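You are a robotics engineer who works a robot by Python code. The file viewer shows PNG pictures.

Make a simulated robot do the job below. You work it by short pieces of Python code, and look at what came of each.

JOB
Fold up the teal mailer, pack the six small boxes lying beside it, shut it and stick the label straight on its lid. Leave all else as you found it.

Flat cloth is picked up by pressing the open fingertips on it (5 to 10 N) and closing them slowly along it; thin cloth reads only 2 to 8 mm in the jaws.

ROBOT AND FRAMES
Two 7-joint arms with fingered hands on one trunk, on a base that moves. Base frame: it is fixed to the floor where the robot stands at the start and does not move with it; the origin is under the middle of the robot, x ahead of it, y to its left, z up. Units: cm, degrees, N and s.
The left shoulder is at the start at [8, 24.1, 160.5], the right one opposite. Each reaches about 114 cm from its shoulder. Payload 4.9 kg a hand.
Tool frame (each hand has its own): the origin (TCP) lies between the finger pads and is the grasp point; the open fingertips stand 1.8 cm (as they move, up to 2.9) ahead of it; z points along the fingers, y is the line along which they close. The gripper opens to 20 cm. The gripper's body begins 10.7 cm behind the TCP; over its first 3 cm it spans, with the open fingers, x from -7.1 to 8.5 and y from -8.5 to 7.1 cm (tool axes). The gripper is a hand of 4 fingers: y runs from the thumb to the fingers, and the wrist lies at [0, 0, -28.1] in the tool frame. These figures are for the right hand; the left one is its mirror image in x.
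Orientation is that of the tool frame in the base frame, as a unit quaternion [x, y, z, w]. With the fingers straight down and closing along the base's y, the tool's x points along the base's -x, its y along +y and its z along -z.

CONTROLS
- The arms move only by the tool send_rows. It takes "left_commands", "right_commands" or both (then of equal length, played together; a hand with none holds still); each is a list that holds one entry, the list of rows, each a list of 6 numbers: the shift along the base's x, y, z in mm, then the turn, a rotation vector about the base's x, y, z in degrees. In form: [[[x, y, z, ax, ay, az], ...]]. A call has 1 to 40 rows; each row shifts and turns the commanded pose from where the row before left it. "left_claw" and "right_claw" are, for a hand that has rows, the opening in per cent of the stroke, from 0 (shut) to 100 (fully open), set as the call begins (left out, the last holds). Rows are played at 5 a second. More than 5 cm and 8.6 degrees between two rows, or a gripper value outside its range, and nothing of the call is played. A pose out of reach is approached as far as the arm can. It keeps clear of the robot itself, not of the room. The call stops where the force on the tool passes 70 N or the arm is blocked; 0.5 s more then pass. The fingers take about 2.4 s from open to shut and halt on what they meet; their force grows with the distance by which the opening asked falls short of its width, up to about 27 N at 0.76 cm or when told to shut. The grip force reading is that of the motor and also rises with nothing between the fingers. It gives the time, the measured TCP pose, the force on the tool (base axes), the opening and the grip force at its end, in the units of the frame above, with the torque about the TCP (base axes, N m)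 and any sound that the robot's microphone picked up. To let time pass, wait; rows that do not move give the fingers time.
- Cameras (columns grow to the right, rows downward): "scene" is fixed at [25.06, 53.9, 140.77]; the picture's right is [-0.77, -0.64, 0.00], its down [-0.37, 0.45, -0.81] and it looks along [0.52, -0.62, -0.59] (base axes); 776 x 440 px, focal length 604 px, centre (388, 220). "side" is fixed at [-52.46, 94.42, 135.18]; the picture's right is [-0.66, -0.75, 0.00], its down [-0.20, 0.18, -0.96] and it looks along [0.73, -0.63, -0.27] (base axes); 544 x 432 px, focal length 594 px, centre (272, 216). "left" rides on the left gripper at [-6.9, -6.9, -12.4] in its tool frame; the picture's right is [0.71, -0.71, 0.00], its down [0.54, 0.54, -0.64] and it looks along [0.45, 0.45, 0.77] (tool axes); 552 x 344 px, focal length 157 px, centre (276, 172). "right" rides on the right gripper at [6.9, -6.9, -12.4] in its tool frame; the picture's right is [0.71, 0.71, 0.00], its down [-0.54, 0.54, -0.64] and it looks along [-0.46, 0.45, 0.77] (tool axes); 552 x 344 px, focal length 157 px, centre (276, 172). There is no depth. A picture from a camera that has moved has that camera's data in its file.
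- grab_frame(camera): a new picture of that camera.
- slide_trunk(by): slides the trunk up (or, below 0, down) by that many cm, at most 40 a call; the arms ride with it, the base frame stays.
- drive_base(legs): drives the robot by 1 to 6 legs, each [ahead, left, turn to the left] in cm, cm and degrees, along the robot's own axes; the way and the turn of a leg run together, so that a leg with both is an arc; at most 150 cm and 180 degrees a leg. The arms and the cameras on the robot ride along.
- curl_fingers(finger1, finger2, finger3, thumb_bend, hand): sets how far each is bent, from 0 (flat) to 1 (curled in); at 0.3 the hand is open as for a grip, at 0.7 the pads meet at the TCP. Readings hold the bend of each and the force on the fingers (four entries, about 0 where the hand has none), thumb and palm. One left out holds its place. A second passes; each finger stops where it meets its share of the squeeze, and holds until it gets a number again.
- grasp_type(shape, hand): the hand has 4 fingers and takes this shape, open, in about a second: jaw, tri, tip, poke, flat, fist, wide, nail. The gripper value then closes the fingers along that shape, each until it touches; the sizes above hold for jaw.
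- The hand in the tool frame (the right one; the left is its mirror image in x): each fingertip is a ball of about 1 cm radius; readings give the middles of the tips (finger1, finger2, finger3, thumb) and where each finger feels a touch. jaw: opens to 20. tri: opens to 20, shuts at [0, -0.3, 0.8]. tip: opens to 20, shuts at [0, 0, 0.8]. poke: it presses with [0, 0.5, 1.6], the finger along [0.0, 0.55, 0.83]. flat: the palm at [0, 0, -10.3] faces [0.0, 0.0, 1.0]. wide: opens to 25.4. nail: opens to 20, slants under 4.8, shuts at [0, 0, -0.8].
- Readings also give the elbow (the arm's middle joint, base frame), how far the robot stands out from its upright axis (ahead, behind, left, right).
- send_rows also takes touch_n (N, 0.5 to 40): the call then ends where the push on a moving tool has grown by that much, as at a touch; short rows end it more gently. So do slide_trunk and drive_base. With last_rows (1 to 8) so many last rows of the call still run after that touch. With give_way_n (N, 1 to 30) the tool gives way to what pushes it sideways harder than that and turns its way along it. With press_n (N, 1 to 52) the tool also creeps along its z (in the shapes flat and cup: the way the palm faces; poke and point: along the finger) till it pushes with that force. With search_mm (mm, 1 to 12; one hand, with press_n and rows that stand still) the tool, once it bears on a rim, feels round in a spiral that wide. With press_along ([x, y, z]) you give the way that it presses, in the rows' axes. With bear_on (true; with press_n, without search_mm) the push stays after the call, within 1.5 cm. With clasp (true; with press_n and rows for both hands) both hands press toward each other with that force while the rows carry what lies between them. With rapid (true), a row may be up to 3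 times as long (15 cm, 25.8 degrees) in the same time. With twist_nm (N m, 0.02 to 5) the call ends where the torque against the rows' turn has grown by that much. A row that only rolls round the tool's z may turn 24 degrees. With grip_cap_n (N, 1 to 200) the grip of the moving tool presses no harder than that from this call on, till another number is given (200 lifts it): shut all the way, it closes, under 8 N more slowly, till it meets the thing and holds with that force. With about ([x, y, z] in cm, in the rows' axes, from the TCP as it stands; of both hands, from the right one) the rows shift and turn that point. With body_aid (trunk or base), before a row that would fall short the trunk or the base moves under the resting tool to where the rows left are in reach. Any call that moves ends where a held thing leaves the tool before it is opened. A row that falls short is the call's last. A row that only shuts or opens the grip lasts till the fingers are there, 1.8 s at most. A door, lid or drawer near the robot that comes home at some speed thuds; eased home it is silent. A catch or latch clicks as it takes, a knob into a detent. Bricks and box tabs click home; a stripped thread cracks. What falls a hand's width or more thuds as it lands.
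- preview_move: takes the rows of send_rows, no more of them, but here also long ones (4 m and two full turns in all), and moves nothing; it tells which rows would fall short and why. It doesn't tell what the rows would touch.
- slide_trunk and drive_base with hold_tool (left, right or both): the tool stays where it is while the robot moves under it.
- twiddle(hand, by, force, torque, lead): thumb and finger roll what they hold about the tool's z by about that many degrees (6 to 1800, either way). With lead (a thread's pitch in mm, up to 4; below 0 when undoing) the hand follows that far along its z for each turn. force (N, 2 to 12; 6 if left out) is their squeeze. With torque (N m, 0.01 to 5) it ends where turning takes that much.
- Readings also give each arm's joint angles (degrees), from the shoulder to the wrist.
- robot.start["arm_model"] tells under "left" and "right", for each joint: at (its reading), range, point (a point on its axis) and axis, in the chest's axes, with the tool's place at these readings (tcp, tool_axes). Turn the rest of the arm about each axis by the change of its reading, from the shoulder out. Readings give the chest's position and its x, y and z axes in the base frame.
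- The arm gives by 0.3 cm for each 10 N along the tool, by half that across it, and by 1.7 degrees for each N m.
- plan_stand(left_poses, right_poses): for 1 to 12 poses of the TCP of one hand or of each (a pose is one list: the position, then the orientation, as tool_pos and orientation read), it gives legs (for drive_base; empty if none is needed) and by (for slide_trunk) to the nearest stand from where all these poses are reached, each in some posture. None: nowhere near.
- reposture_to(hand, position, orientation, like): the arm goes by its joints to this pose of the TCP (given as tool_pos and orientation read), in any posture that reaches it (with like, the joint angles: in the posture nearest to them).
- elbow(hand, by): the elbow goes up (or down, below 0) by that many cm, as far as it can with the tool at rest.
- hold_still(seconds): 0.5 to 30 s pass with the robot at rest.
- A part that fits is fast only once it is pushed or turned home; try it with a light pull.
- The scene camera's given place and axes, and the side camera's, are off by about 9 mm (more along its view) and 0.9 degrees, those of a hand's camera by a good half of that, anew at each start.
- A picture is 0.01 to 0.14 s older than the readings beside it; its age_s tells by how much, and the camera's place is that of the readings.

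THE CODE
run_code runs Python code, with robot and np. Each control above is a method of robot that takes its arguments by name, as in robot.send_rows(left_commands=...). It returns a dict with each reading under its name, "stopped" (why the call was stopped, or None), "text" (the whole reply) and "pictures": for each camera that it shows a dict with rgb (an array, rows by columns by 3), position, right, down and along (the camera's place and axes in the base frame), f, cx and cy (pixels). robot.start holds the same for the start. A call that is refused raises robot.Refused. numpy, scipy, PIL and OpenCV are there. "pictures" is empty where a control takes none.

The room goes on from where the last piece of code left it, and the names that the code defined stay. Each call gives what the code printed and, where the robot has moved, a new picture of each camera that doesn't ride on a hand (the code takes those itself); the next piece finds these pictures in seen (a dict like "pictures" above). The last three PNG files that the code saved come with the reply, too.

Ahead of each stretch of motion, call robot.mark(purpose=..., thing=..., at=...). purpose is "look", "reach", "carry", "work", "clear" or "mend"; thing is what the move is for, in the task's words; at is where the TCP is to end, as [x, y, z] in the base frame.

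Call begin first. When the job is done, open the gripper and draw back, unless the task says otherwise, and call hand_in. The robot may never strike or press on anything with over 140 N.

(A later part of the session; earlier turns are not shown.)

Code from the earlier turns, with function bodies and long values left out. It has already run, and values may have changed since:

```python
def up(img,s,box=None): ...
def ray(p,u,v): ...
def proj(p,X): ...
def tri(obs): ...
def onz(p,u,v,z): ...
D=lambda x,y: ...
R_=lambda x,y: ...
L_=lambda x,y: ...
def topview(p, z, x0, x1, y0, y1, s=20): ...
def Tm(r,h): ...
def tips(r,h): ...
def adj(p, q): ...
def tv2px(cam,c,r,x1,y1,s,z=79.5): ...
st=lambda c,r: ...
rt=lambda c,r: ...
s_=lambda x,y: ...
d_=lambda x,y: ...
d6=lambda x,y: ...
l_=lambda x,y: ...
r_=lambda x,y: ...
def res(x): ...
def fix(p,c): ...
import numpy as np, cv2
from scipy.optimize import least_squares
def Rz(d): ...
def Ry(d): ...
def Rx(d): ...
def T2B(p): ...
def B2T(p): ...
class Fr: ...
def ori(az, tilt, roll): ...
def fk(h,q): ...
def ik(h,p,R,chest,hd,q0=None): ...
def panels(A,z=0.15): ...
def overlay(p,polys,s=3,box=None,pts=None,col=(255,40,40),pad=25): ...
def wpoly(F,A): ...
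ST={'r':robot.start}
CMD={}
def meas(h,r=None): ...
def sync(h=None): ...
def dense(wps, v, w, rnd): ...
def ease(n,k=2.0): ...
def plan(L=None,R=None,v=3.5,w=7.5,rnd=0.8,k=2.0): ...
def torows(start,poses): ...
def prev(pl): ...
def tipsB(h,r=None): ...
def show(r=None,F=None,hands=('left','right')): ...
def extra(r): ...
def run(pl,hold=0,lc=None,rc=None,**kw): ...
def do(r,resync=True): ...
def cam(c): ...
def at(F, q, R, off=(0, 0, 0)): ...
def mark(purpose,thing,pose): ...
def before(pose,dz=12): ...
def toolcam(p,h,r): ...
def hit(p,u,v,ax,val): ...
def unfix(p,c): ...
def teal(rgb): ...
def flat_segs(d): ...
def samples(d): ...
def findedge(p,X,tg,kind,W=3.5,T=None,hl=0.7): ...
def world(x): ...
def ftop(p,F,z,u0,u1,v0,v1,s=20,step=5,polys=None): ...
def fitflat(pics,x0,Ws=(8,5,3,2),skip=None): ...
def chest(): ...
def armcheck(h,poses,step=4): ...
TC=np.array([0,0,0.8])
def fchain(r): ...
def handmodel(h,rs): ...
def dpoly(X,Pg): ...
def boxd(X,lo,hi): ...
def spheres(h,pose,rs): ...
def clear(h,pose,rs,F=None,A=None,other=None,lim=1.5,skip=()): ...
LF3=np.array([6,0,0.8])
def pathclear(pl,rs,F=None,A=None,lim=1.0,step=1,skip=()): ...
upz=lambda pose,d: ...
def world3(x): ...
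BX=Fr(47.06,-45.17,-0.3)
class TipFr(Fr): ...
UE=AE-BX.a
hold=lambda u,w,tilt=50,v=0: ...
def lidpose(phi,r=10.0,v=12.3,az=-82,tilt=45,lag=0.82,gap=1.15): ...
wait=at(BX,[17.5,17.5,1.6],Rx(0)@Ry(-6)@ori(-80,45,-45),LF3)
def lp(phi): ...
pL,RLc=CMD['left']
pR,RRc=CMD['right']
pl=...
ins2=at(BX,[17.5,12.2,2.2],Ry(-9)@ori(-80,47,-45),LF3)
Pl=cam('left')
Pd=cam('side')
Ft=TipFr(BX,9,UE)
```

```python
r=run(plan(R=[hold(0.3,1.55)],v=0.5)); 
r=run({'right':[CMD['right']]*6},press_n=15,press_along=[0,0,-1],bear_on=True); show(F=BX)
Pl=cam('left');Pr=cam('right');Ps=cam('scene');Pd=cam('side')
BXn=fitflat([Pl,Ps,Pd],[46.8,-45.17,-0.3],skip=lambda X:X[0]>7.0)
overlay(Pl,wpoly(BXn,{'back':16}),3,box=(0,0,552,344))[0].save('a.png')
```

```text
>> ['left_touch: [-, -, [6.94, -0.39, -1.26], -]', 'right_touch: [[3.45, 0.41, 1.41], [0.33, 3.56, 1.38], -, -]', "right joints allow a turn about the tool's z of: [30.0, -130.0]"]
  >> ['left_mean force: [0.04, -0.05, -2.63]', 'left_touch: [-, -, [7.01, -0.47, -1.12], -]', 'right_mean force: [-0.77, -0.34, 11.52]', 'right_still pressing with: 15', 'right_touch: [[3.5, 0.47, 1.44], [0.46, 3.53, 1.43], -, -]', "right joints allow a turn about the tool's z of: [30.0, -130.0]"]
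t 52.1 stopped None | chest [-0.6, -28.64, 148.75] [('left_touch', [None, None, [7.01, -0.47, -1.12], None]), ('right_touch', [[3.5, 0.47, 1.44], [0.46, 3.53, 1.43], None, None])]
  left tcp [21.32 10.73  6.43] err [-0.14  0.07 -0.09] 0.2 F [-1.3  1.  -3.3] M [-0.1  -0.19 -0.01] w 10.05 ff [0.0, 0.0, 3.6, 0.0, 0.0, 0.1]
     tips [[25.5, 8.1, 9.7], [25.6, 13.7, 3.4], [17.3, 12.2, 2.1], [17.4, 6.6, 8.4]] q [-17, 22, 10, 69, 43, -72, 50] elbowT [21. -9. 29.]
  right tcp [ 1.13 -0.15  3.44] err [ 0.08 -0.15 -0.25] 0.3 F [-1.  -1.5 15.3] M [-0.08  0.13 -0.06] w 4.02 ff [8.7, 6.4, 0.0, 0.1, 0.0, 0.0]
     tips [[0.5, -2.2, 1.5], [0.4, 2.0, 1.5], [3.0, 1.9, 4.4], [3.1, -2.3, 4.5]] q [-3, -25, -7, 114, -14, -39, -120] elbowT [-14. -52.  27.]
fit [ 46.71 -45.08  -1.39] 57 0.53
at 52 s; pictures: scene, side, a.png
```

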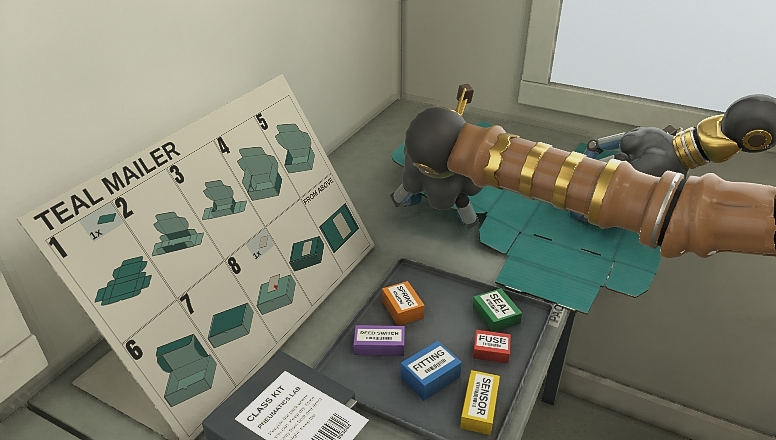

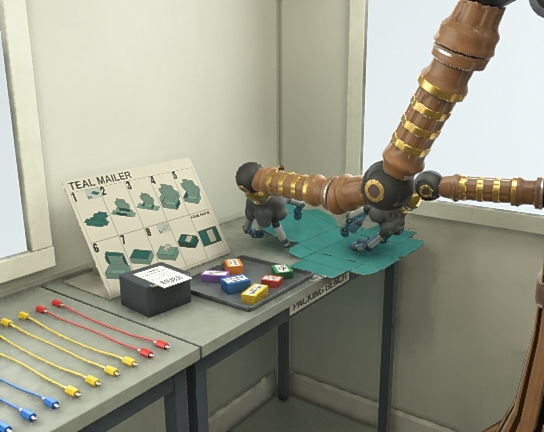

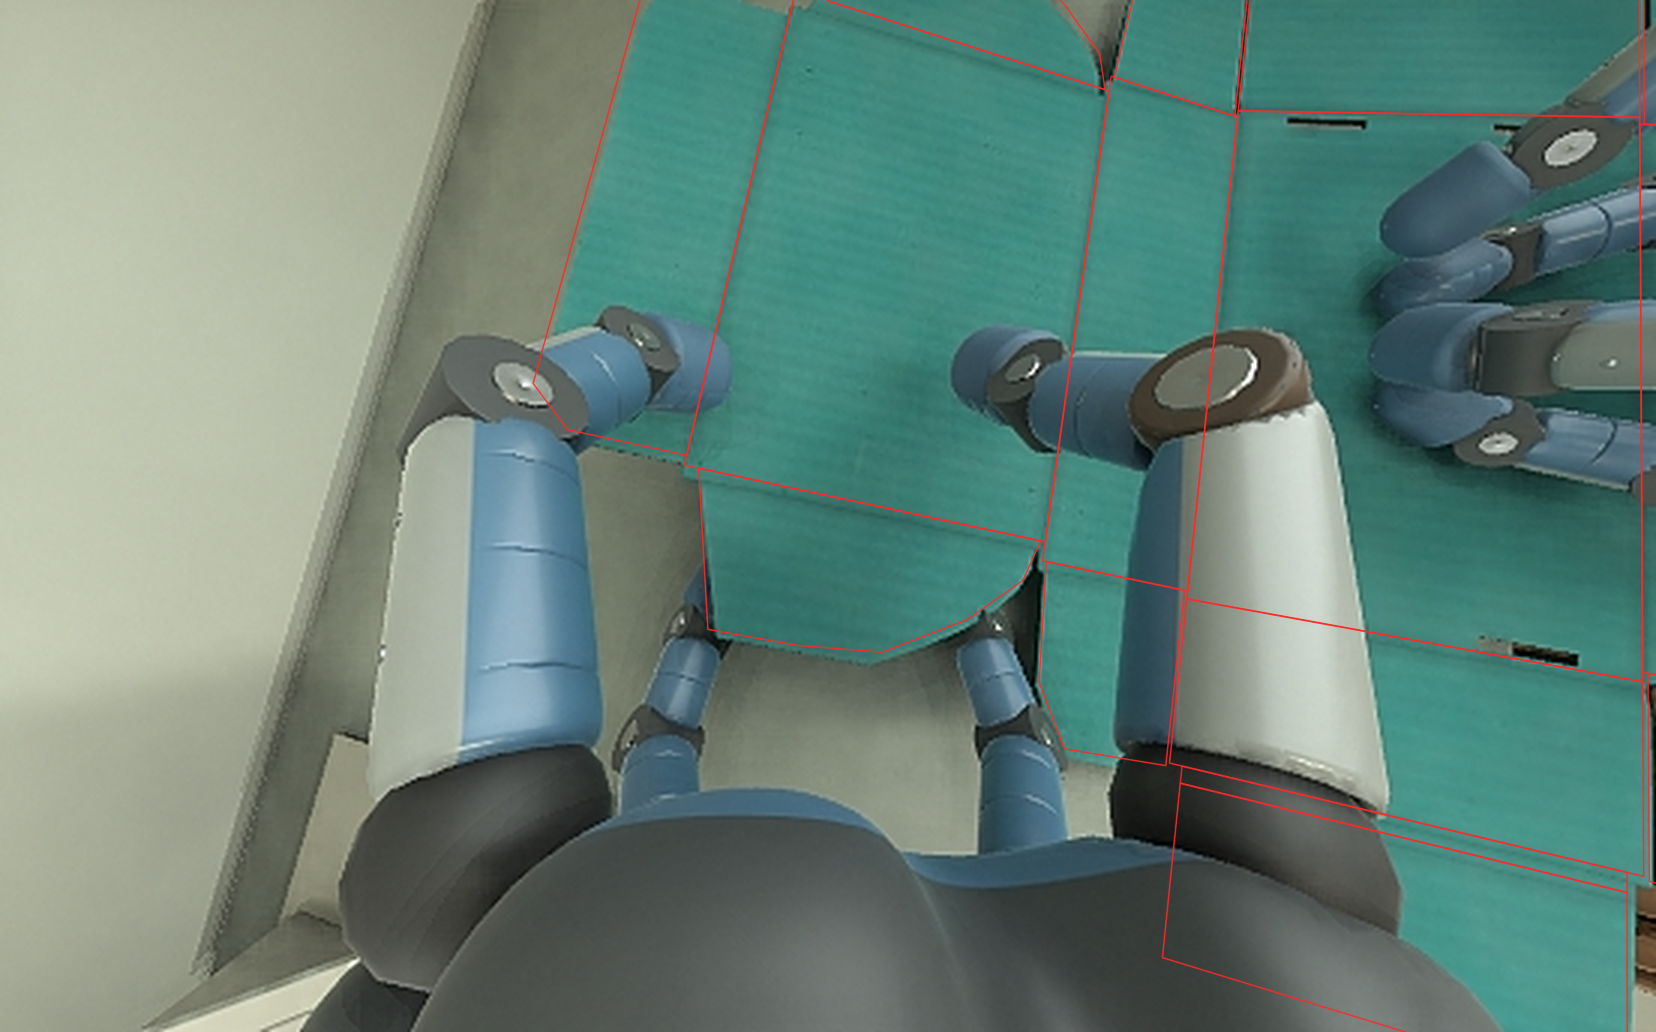

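```python
r=run({'right':[CMD['right']]*5},press_n=30,press_along=[0,0,-1],bear_on=True); show(F=BX)
BX=Fr(46.75,-45.13,-0.6)
mark('work','back wall of the teal mailer',lp(50))
r=run(plan(L=[lp(f) for f in (24,32,41,50)],v=1.0,w=4),hold=2); show(F=BX)
Pl=cam('left');Pr=cam('right');Ps=cam('scene');Pd=cam('side')
overlay(Pl,wpoly(BX,{'back':50}),3,box=(0,0,552,344))[0].save('a.png')
overlay(Pd,wpoly(BX,{'back':50}),6)[0].save('b.png')
overlay(Pr,wpoly(BX,{'back':50}),3,box=(0,0,552,344))[0].save('c.png')
```

```text
>> ['left_mean force: [-0.86, 0.21, -3.65]', 'left_touch: [-, -, [6.89, -0.47, -1.12], -]', 'right_mean force: [-3.38, -1.72, 26.81]', 'right_still pressing with: 30', 'right_touch: [[3.41, 0.39, 1.49], [0.36, 3.44, 1.39], -, -]', "right joints allow a turn about the tool's z of: [30.0, -130.0]"]
t 53.7 stopped None | chest [-0.73, -28.62, 148.69] [('left_touch', [None, None, [6.89, -0.47, -1.12], None]), ('right_touch', [[3.41, 0.39, 1.49], [0.36, 3.44, 1.39], None, None])]
  left tcp [21.29 10.76  6.46] err [-0.16  0.1  -0.06] 0.2 F [-1.3  0.9 -3.9] M [-0.11 -0.17  0.  ] w 10.0 ff [0.0, 0.0, 3.8, 0.0, 0.0, 0.1]
     tips [[25.5, 8.1, 9.7], [25.6, 13.8, 3.4], [17.4, 12.2, 2.1], [17.4, 6.6, 8.4]] q [-17, 22, 10, 68, 43, -72, 50] elbowT [21. -9. 29.]
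  right tcp [ 1.17 -0.12  3.24] err [ 0.12 -0.12 -0.45] 0.3 F [-4.8 -1.1 30.4] M [-0.05  0.46 -0.07] w 3.95 ff [16.1, 14.0, 0.1, 0.0, 0.1, 0.0]
     tips [[0.5, -2.2, 1.4], [0.6, 1.9, 1.5], [3.1, 1.9, 4.2], [3.1, -2.2, 4.3]] q [-3, -25, -7, 114, -14, -40, -120] elbowT [-14. -52.  27.]
  >> ['left_mean force: [2.92, -0.33, -1.44]', 'left_touch: [-, -, [5.54, -0.67, 0.63], -]', 'right_mean force: [-1.42, -1.63, 31.35]', 'right_still pressing with: 30', 'right_touch: [[3.7, 0.59, 1.4], [0.6, 3.75, 1.42], -, -]', "left joints allow a turn about the tool's z of: [170.0, -160.0]"]
t 57.0 stopped None | chest [-0.75, -28.63, 148.69] [('left_touch', [None, None, [5.54, -0.67, 0.63], None]), ('right_touch', [[3.7, 0.59, 1.4], [0.6, 3.75, 1.42], None, None])]
  left tcp [14.98 11.52 13.  ] err [-0.16 -0.06 -0.06] 0.5 F [ 2.4 -1.2 -0.9] M [-0.06 -0.17 -0.04] w 10.04 ff [0.0, 0.1, 2.9, 0.0, 0.0, 0.0]
     tips [[15.8, 9.4, 18.4], [20.9, 12.6, 12.6], [14.4, 12.2, 7.1], [9.6, 9.0, 13.0]] q [-15, 10, 12, 78, 72, -72, 5] elbowT [13. -6. 26.]
  right tcp [ 1.51 -0.14  3.46] err [ 0.15 -0.11 -0.23] 0.6 F [-1.9 -1.9 32. ] M [-0.04  0.3   0.  ] w 3.96 ff [15.9, 15.6, 0.1, 0.1, 0.0, 0.0]
     tips [[0.7, -2.2, 1.3], [0.7, 1.8, 1.3], [3.4, 1.9, 4.5], [3.5, -2.2, 4.5]] q [-4, -25, -6, 114, -14, -39, -120] elbowT [-14. -52.  26.]
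at 57 s; pictures: scene, side, a.png, b.png, c.png
```

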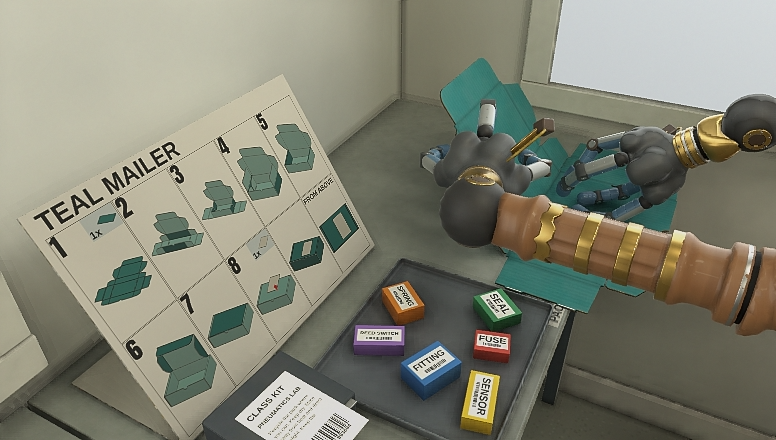

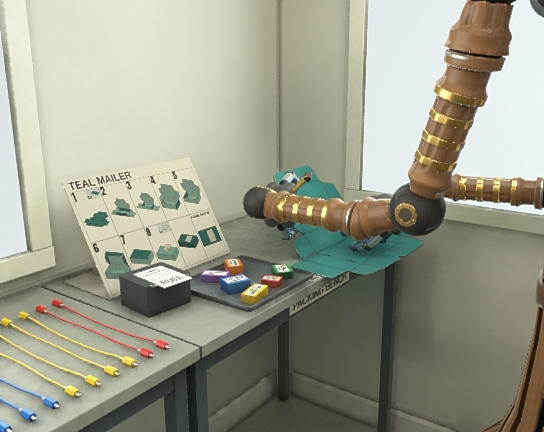

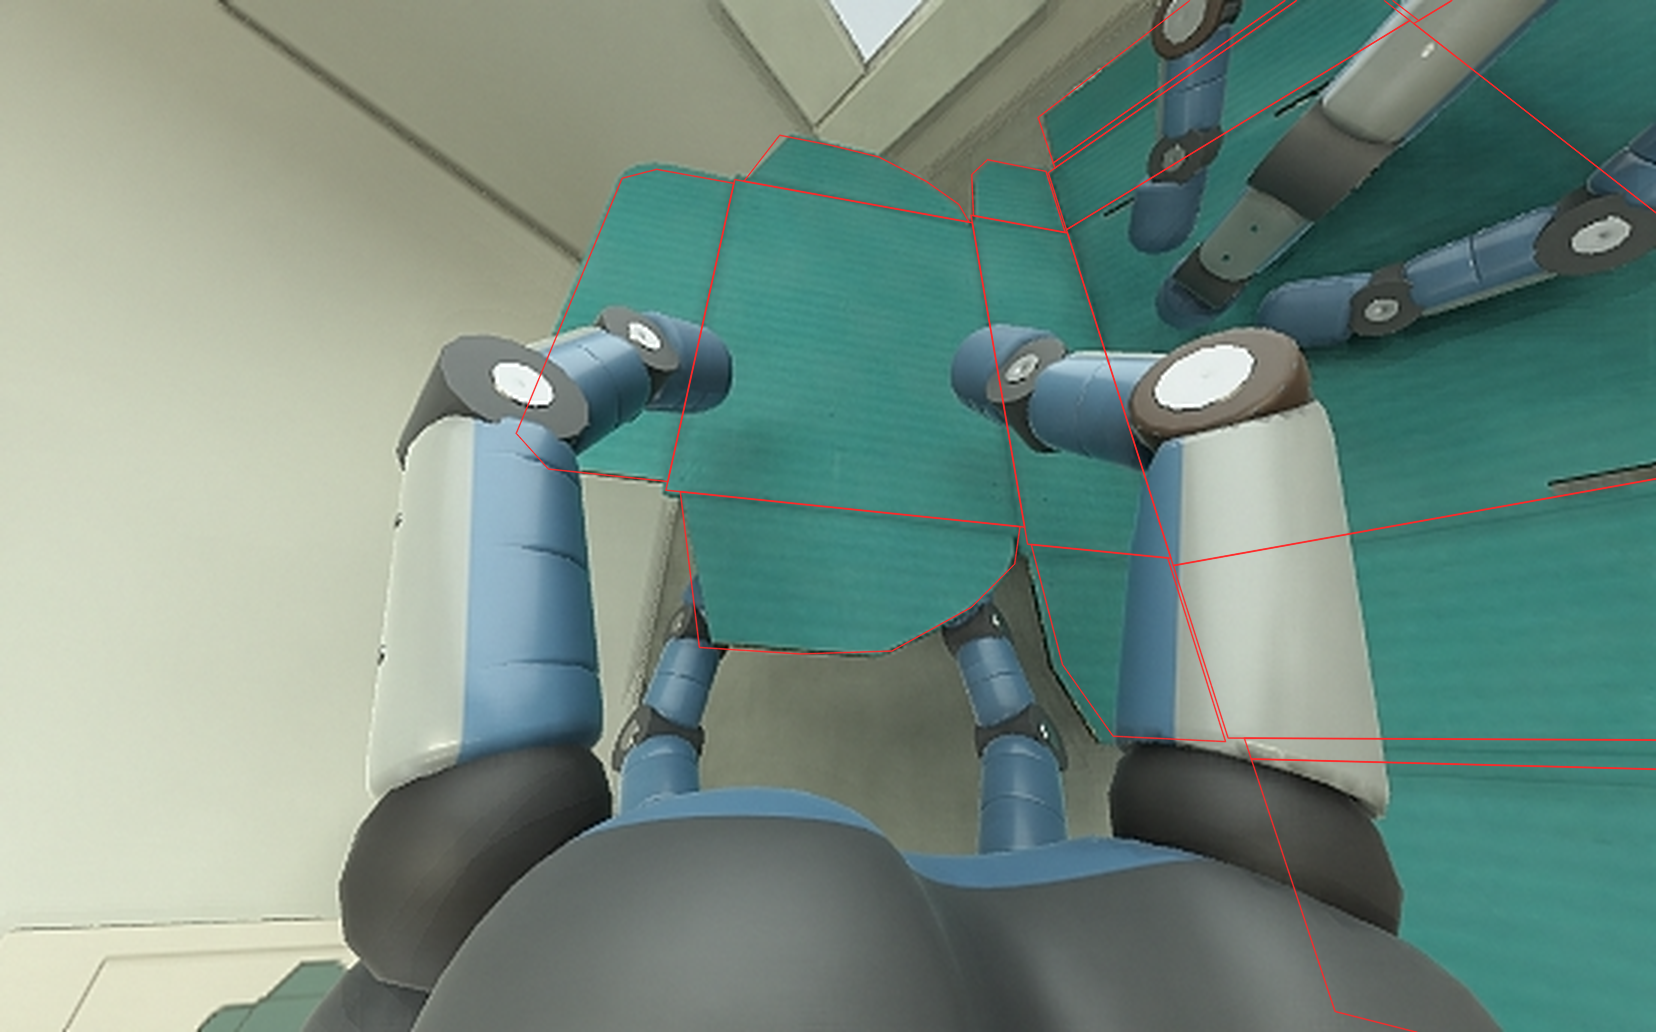

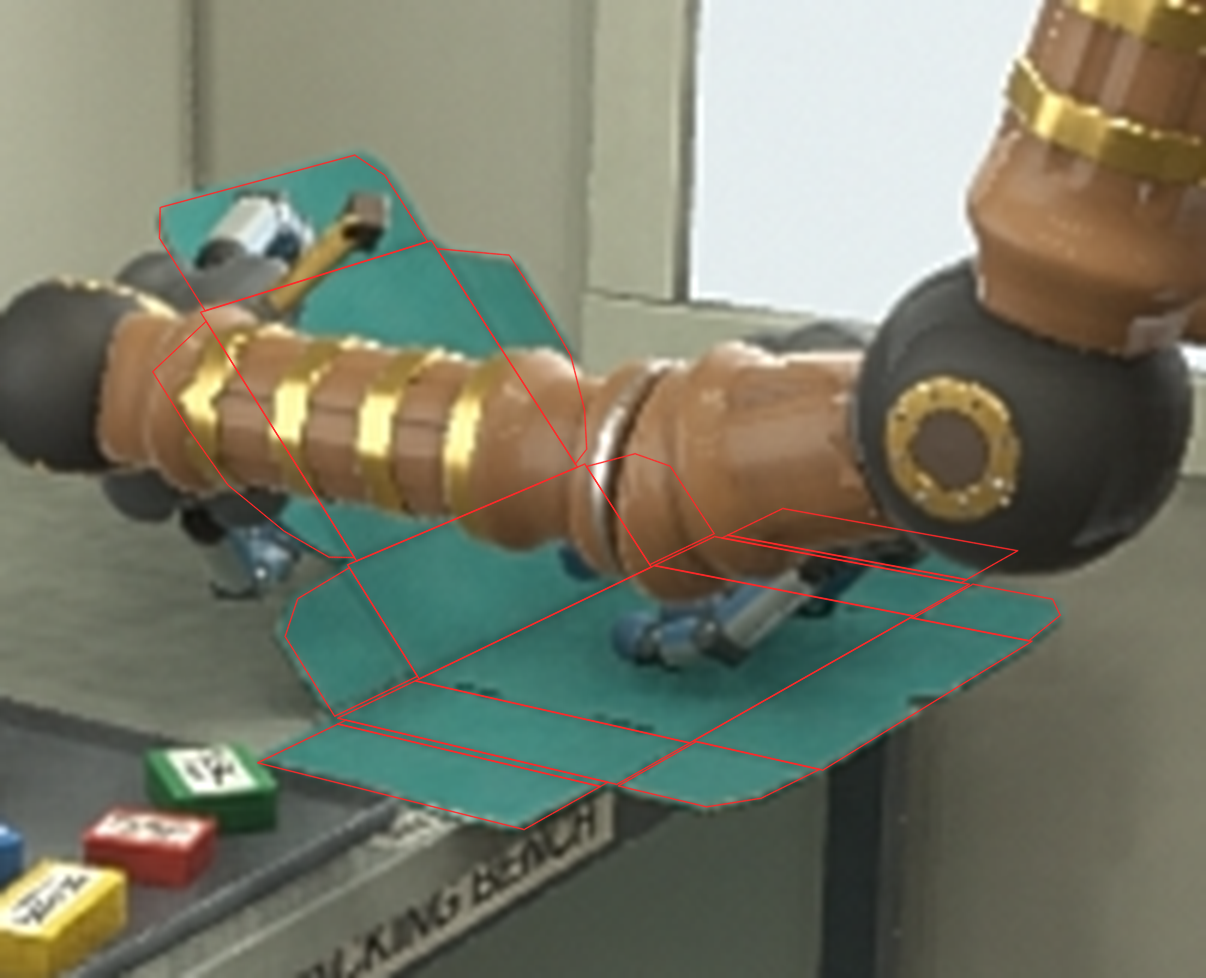

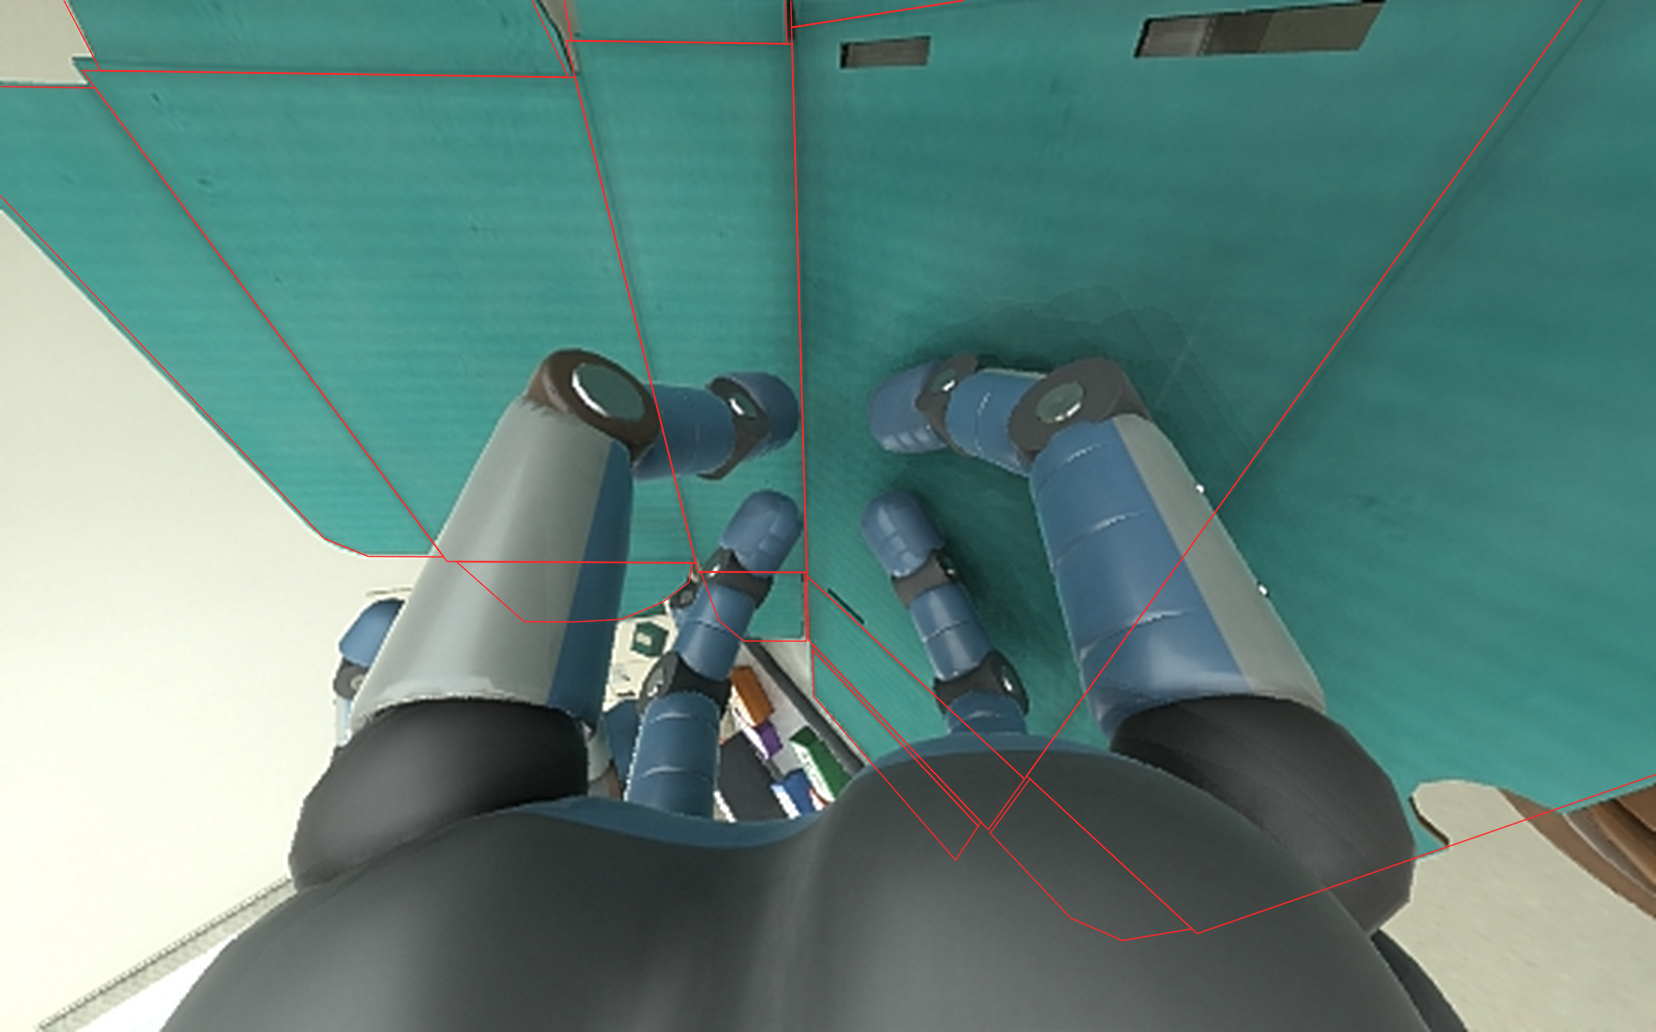

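```python
mark('work','back wall of the teal mailer',lp(102))
r=run(plan(L=[lp(f) for f in (60,70,80,90,96,102)],v=1.0,w=4),hold=2); show(F=BX)
r=run(plan(L=[lp(f) for f in (94,86,78)],v=1.0,w=4)); show(F=BX,hands=['left'])
Pl=cam('left');Pr=cam('right');Ps=cam('scene');Pd=cam('side')
def edgesamples(F,A,names,z=0.15):
    Pn=panels(A,z); out=[]
    for nm in names:
        Pg=F.p(Pn[nm])
        for i in range(len(Pg)):
            a,b=Pg[i],Pg[(i+1)%len(Pg)]; L=np.linalg.norm(b-a)
            n=NS.setdefault((nm,i),int(L/1.6))
            for s in (np.arange(n)+.5)/max(n,1): out.append((a+(b-a)*s,(b-a)/L))
    return out
NS={}
def fitbox(pics,F,A,free,names,pose=False,Ws=(6,4,2.5),prior=25):
    x0=np.array([A.get(k,0.) for k in free]+([F.a,F.b,F.h] if pose else []),float); x=x0.copy(); Ts=[teal(p['rgb']) for p in pics]
    def st(x):
        B=dict(A); B.update(zip(free,x)); return (Fr(*x[-3:]) if pose else F),B
    for W in Ws:
        S=edgesamples(*st(x),names); obs=[]
        for vi,p in enumerate(pics):
            for si,(X,t) in enumerate(S):
                o=findedge(p,X,t,'e',W=W,T=Ts[vi],hl=0.4)
                if o: obs.append((vi,si)+o)
        def f(x):
            Xs=np.array([s[0] for s in edgesamples(*st(x),names)]); UV=[proj(p,Xs) for p in pics]
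            return np.r_[[(UV[vi][si]-u)@n/1.0 for vi,si,u,n in obs],(x-x0)/prior]
        s=least_squares(f,x,loss='cauchy'); x=s.x
    sd=np.sqrt(np.diag(np.linalg.inv(s.jac.T@s.jac+1e-6*np.eye(len(x)))))
    print('fit',dict(zip(free+['a','b','h'],zip(x.round(1).tolist(),sd.round(1).tolist()))),len(obs),np.median(np.abs(s.fun)).round(2))
    F2,B=st(x); return F2,{k:float(v) for k,v in B.items()}
ALL=list(panels({}).keys())
BXf,A=fitbox([Pl,Ps,Pd],BX,{'back':86},['back','lid','wingL'],ALL,pose=True,Ws=(12,8,5,3))
overlay(Pl,wpoly(BXf,A),3,box=(0,0,552,344))[0].save('a.png')
overlay(Ps,wpoly(BXf,A),4)[0].save('b.png')
```

```text
>> ['left_mean force: [1.94, 0.83, -0.7]', 'left_touch: [-, -, [5.6, -0.83, 0.78], -]', 'right_mean force: [-0.83, -1.7, 30.29]', 'right_still pressing with: 30', 'right_touch: [[3.65, 0.7, 1.37], [0.56, 3.75, 1.43], -, -]', "left joints allow a turn about the tool's z of: [130.0, -210.0]"]
t 60.7 stopped None | chest [-0.88, -28.66, 148.69] [('left_touch', [None, None, [5.6, -0.83, 0.78], None]), ('right_touch', [[3.65, 0.7, 1.37], [0.56, 3.75, 1.43], None, None])]
  left tcp [ 2.31 11.5  14.75] err [-0.29 -0.07 -0.05] 0.4 F [ 1.4 -0.4 -0.5] M [ 0.03 -0.08  0.02] w 10.04 ff [0.0, 0.0, 1.7, 0.1, 0.1, 0.0]
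     tips [[-1.2, 9.3, 18.9], [7.1, 10.7, 18.4], [6.0, 12.2, 10.1], [-2.1, 10.8, 10.8]] q [-14, -2, 10, 92, 78, -78, -37] elbowT [ 4. -4. 24.]
  right tcp [ 1.51 -0.14  3.44] err [ 0.15 -0.11 -0.25] 0.7 F [-1.8 -2.2 29.8] M [-0.11  0.29 -0.01] w 4.03 ff [16.2, 14.2, 0.0, 0.0, 0.1, 0.1]
     tips [[0.9, -2.2, 1.3], [0.7, 2.0, 1.3], [3.4, 1.9, 4.4], [3.5, -2.2, 4.5]] q [-4, -25, -6, 114, -14, -39, -120] elbowT [-14. -52.  26.]
  >> ['left_touch: [-, -, [5.6, -0.81, 0.67], -]', 'right_still pressing with: 30', 'right_touch: [[3.61, 0.57, 1.38], [0.61, 3.59, 1.41], -, -]', "left joints allow a turn about the tool's z of: [150.0, -190.0]"]
t 63.5 stopped None | chest [-0.86, -28.66, 148.68] [('left_touch', [None, None, [5.6, -0.81, 0.67], None]), ('right_touch', [[3.61, 0.57, 1.38], [0.61, 3.59, 1.41], None, None])]
  left tcp [ 8.56 12.02 15.28] err [-0.    0.   -0.11] 0.3 F [ 1.7 -0.  -0.1] M [ 0.02 -0.07  0.  ] w 10.07 ff [0.1, 0.0, 1.1, 0.1, 0.0, 0.0]
     tips [[6.7, 10.2, 20.6], [14.3, 11.7, 17.2], [10.6, 12.3, 9.6], [3.1, 10.8, 13.1]] q [-13, 8, 12, 80, 80, -82, -21] elbowT [11. -5. 25.]
fit {'back': (90.6, 1.3), 'lid': (-1.1, 1.8), 'wingL': (0.8, 2.6), 'a': (47.4, 0.1), 'b': (-43.7, 0.1), 'h': (1.4, 0.3)} 152 1.66
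at 64 s; pictures: scene, side, a.png, b.png
```

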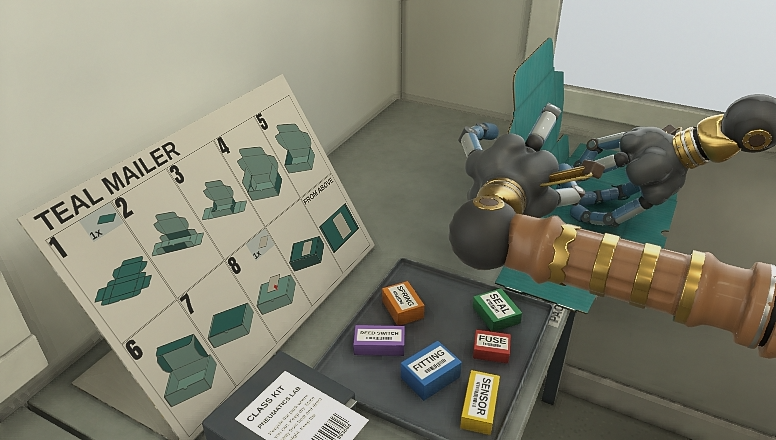

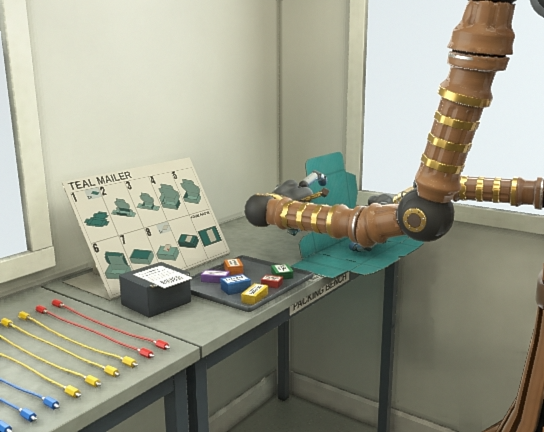

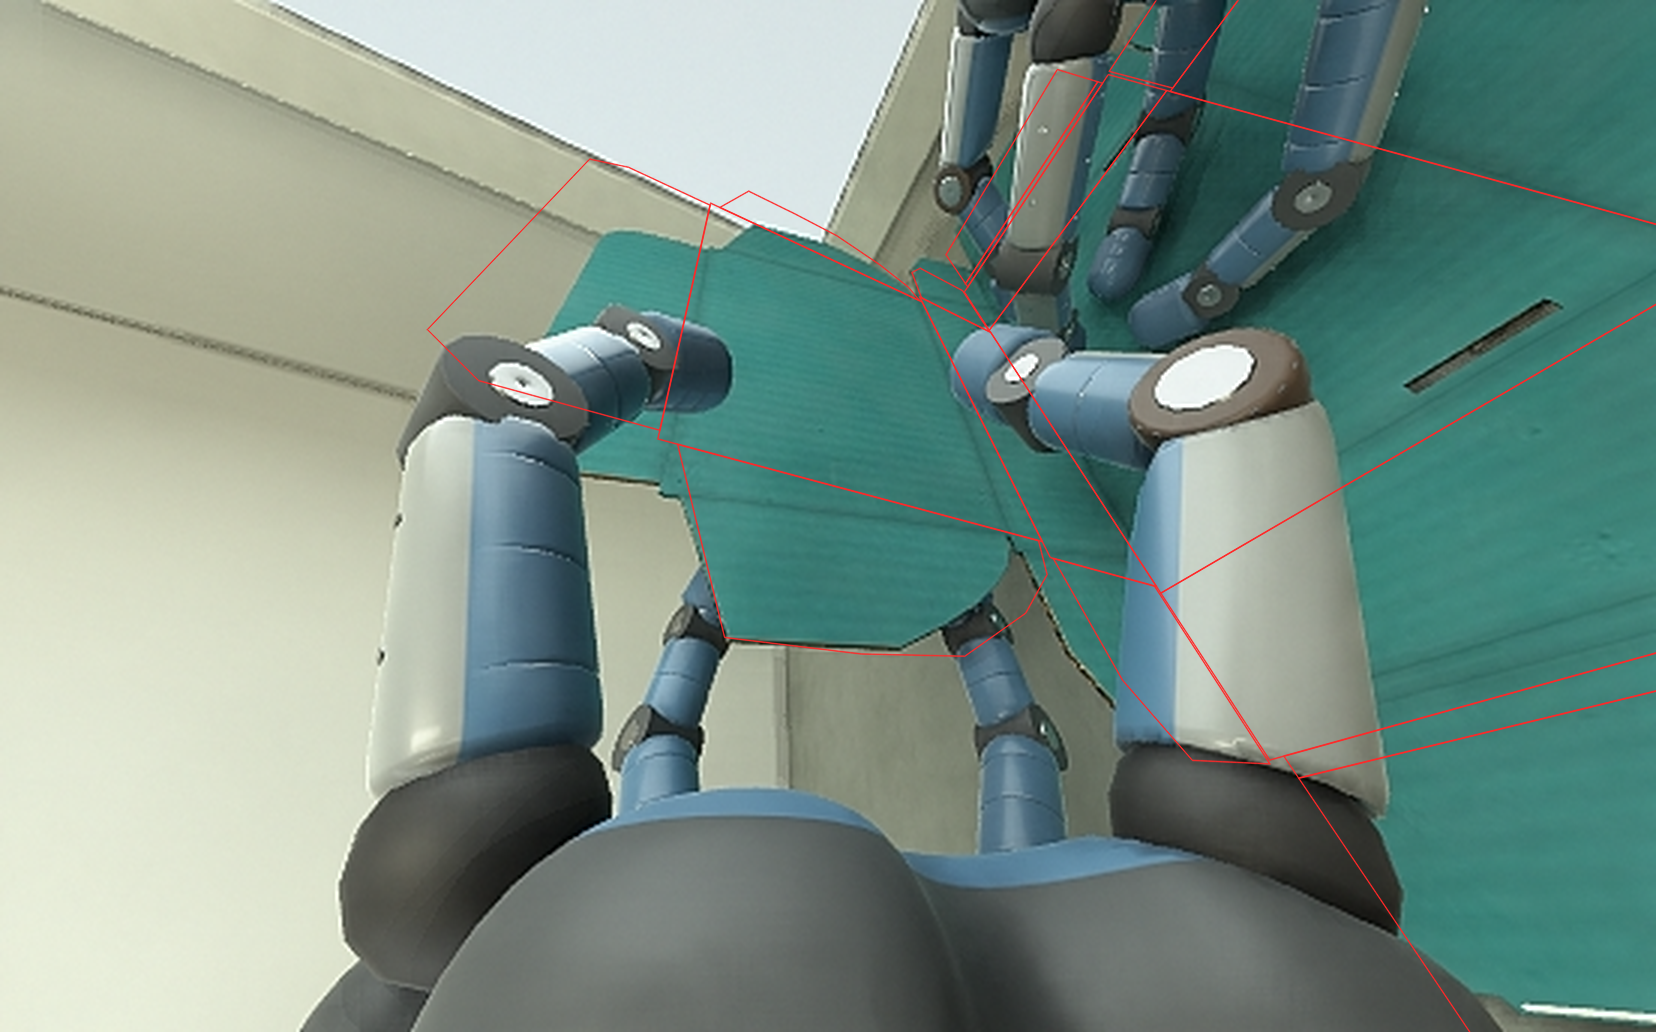

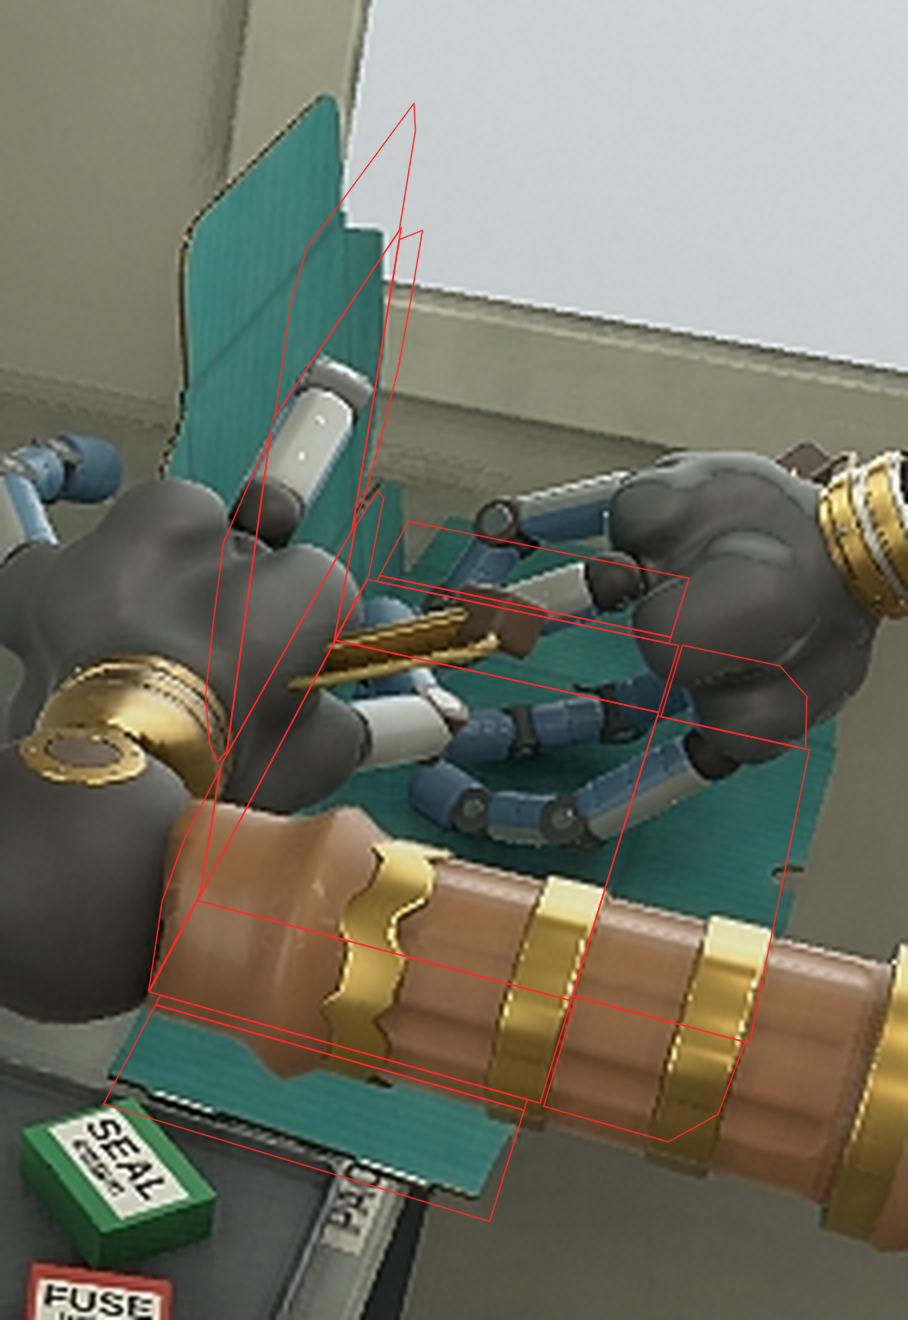

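```python
for i in range(3):
    r=robot.hold_still(seconds=1.0); ST['r']=r
    print(r['clock'],r['left_finger forces'],(np.array(r['left_mean force'])@BX.R).round(2) if 'left_mean force' in r else r['left_wrist_force'])
BXf,A=fitbox([Pl,Ps,Pd],BX,{'back':78},['back','lid','wingL'],ALL,pose=True,Ws=(5,4,3))
overlay(Pl,wpoly(BXf,A),3,box=(0,0,552,344))[0].save('a.png')
```

```text
64.5 [0.0, 0.0, 1.0, 0.0, 0.0, 0.0] [ 1.16  0.27 -0.13]
65.5 [0.0, 0.0, 1.2, 0.1, 0.1, 0.1] [1.   0.59 0.06]
66.5 [0.0, 0.0, 1.5, 0.1, 0.0, 0.0] [ 1.05  0.51 -0.2 ]
fit {'back': (73.9, 1.2), 'lid': (5.6, 1.5), 'wingL': (2.4, 2.6), 'a': (46.3, 0.1), 'b': (-44.8, 0.1), 'h': (-1.1, 0.2)} 161 0.92
at 67 s; pictures: scene, side, a.png
```

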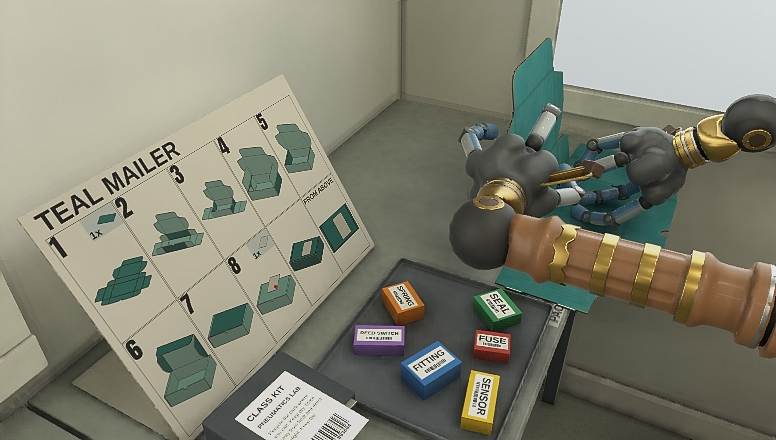

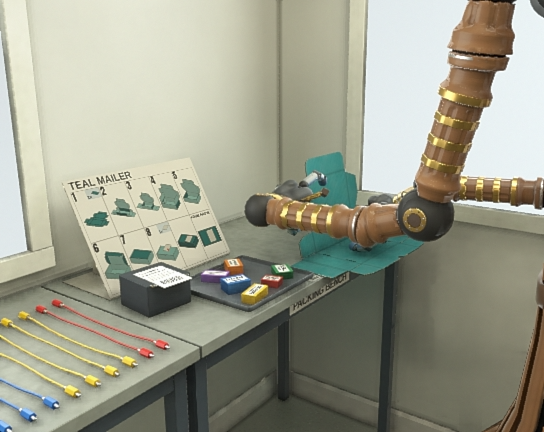

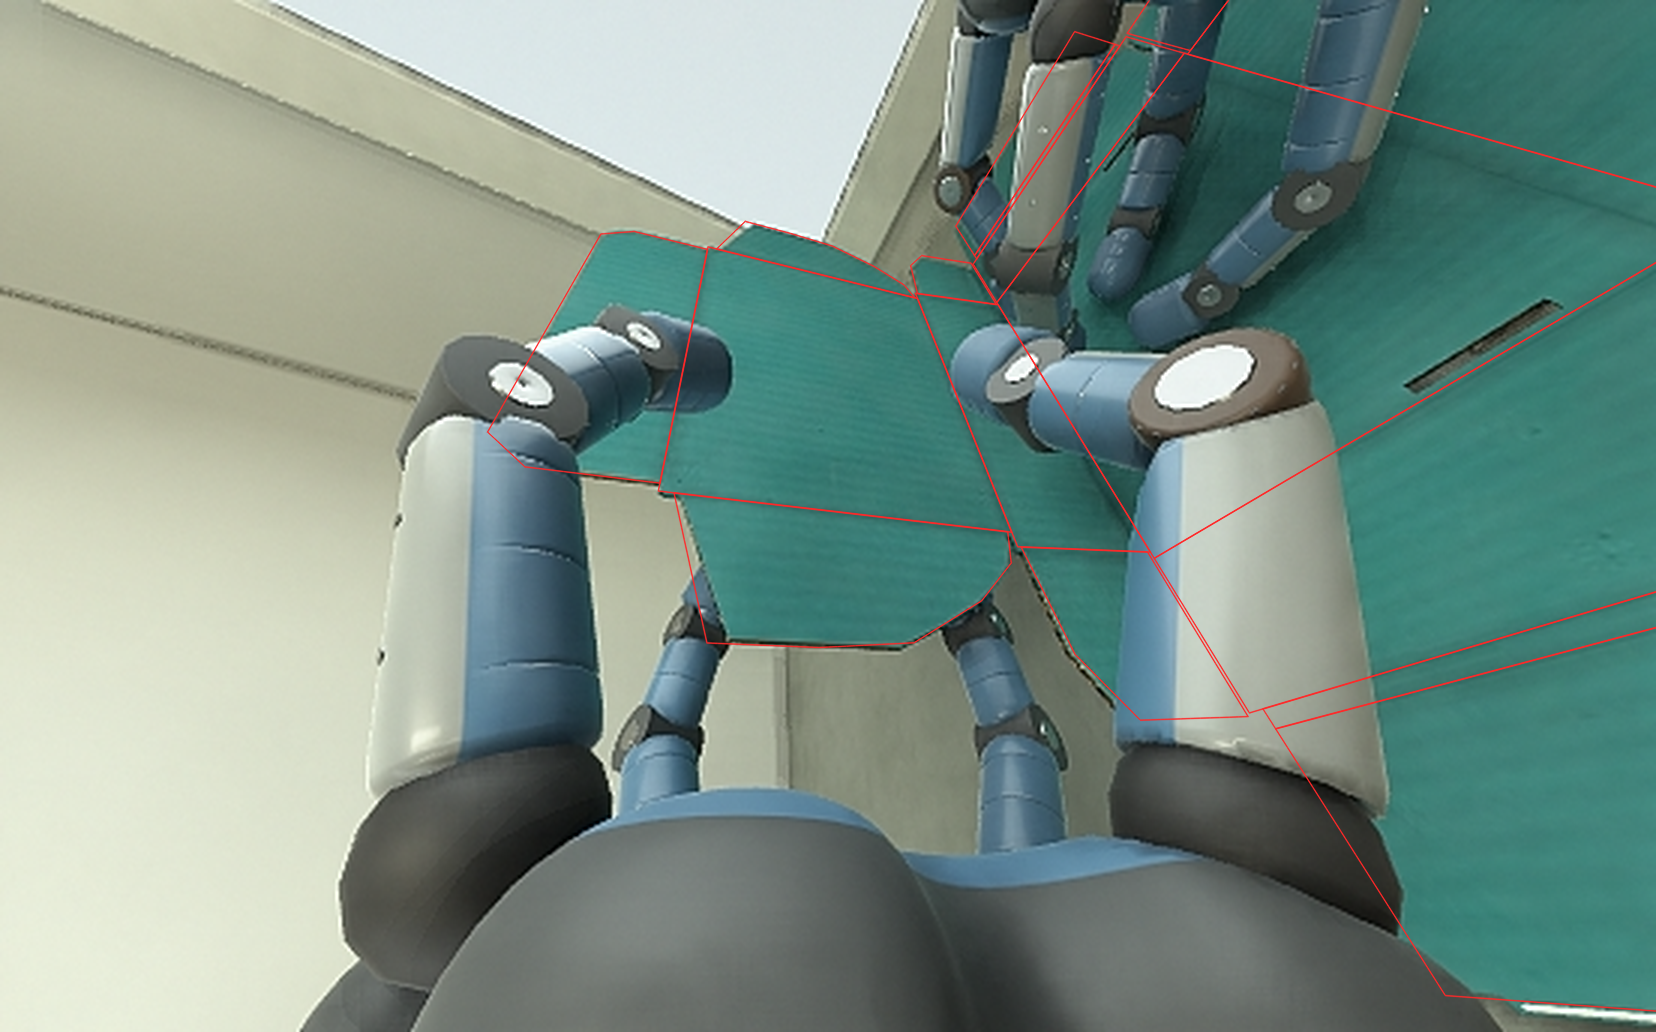

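```python
mark('work','back wall of the teal mailer',lp(50))
r=run(plan(L=[lp(f) for f in (70,62)],v=1.0,w=4),hold=2); print(r['left_finger forces'])
if r['left_finger forces'][2]>0.25:
    r=run(plan(L=[lp(f) for f in (55,48)],v=1.0,w=4),hold=2); print(r['left_finger forces'])
show(F=BX)
Pl=cam('left');Pr=cam('right');Ps=cam('scene');Pd=cam('side')
for a0 in (50,58,66):
    BXf,A=fitbox([Pl,Ps,Pd],BX,{'back':a0},['back','lid'],['lid','tuck','wingL','wingR','earbL','earbR'],Ws=(6,4,3))
overlay(Pl,wpoly(BXf,A),3,box=(0,0,552,344))[0].save('a.png')
```

```text
>> ['left_mean force: [0.19, 0.0, -0.98]', 'left_touch: [-, -, [5.53, -0.7, 0.7], -]', 'right_mean force: [-1.45, -2.25, 29.88]', 'right_still pressing with: 30', 'right_touch: [[3.58, 0.57, 1.36], [0.68, 3.51, 1.41], -, -]', "left joints allow a turn about the tool's z of: [160.0, -180.0]"]
[0.0, 0.0, 0.8, 0.0, 0.0, 0.0]
  >> ['left_mean force: [0.32, 0.06, -0.13]', 'right_mean force: [-1.46, -1.87, 30.41]', 'right_still pressing with: 30', 'right_touch: [[3.63, 0.58, 1.41], [0.63, 3.64, 1.4], -, -]', "left joints allow a turn about the tool's z of: [180.0, -160.0]"]
[0.1, 0.1, 0.4, 0.1, 0.0, 0.1]
t 70.0 stopped None | chest [-0.85, -28.67, 148.68] [('right_touch', [[3.63, 0.58, 1.41], [0.63, 3.64, 1.4], None, None])]
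  left tcp [15.4  11.42 12.5 ] err [-0.17 -0.1  -0.28] 0.2 F [ 0.5 -0.  -0.4] M [0.03 0.   0.01] w 9.99 ff [0.1, 0.1, 0.4, 0.1, 0.0, 0.1]
     tips [[16.4, 9.2, 17.9], [21.3, 12.6, 11.9], [14.9, 12.1, 6.6], [10.0, 8.8, 12.6]] q [-14, 11, 11, 78, 71, -71, 8] elbowT [13. -6. 25.]
  right tcp [ 1.56 -0.21  3.46] err [ 0.2  -0.18 -0.23] 0.6 F [-1.9 -2.1 30.6] M [-0.07  0.3  -0.04] w 4.02 ff [16.1, 14.6, 0.0, 0.0, 0.0, 0.1]
     tips [[0.9, -2.3, 1.3], [0.9, 1.8, 1.3], [3.4, 1.9, 4.5], [3.5, -2.3, 4.5]] q [-4, -25, -6, 114, -14, -39, -120] elbowT [-14. -52.  26.]
fit {'back': (47.9, 0.8), 'lid': (-0.3, 1.2)} 71 0.76
fit {'back': (59.9, 1.2), 'lid': (-3.5, 1.9)} 52 1.67
fit {'back': (52.4, 1.1), 'lid': (12.8, 2.0)} 54 1.07
at 70 s; pictures: scene, side, a.png
```

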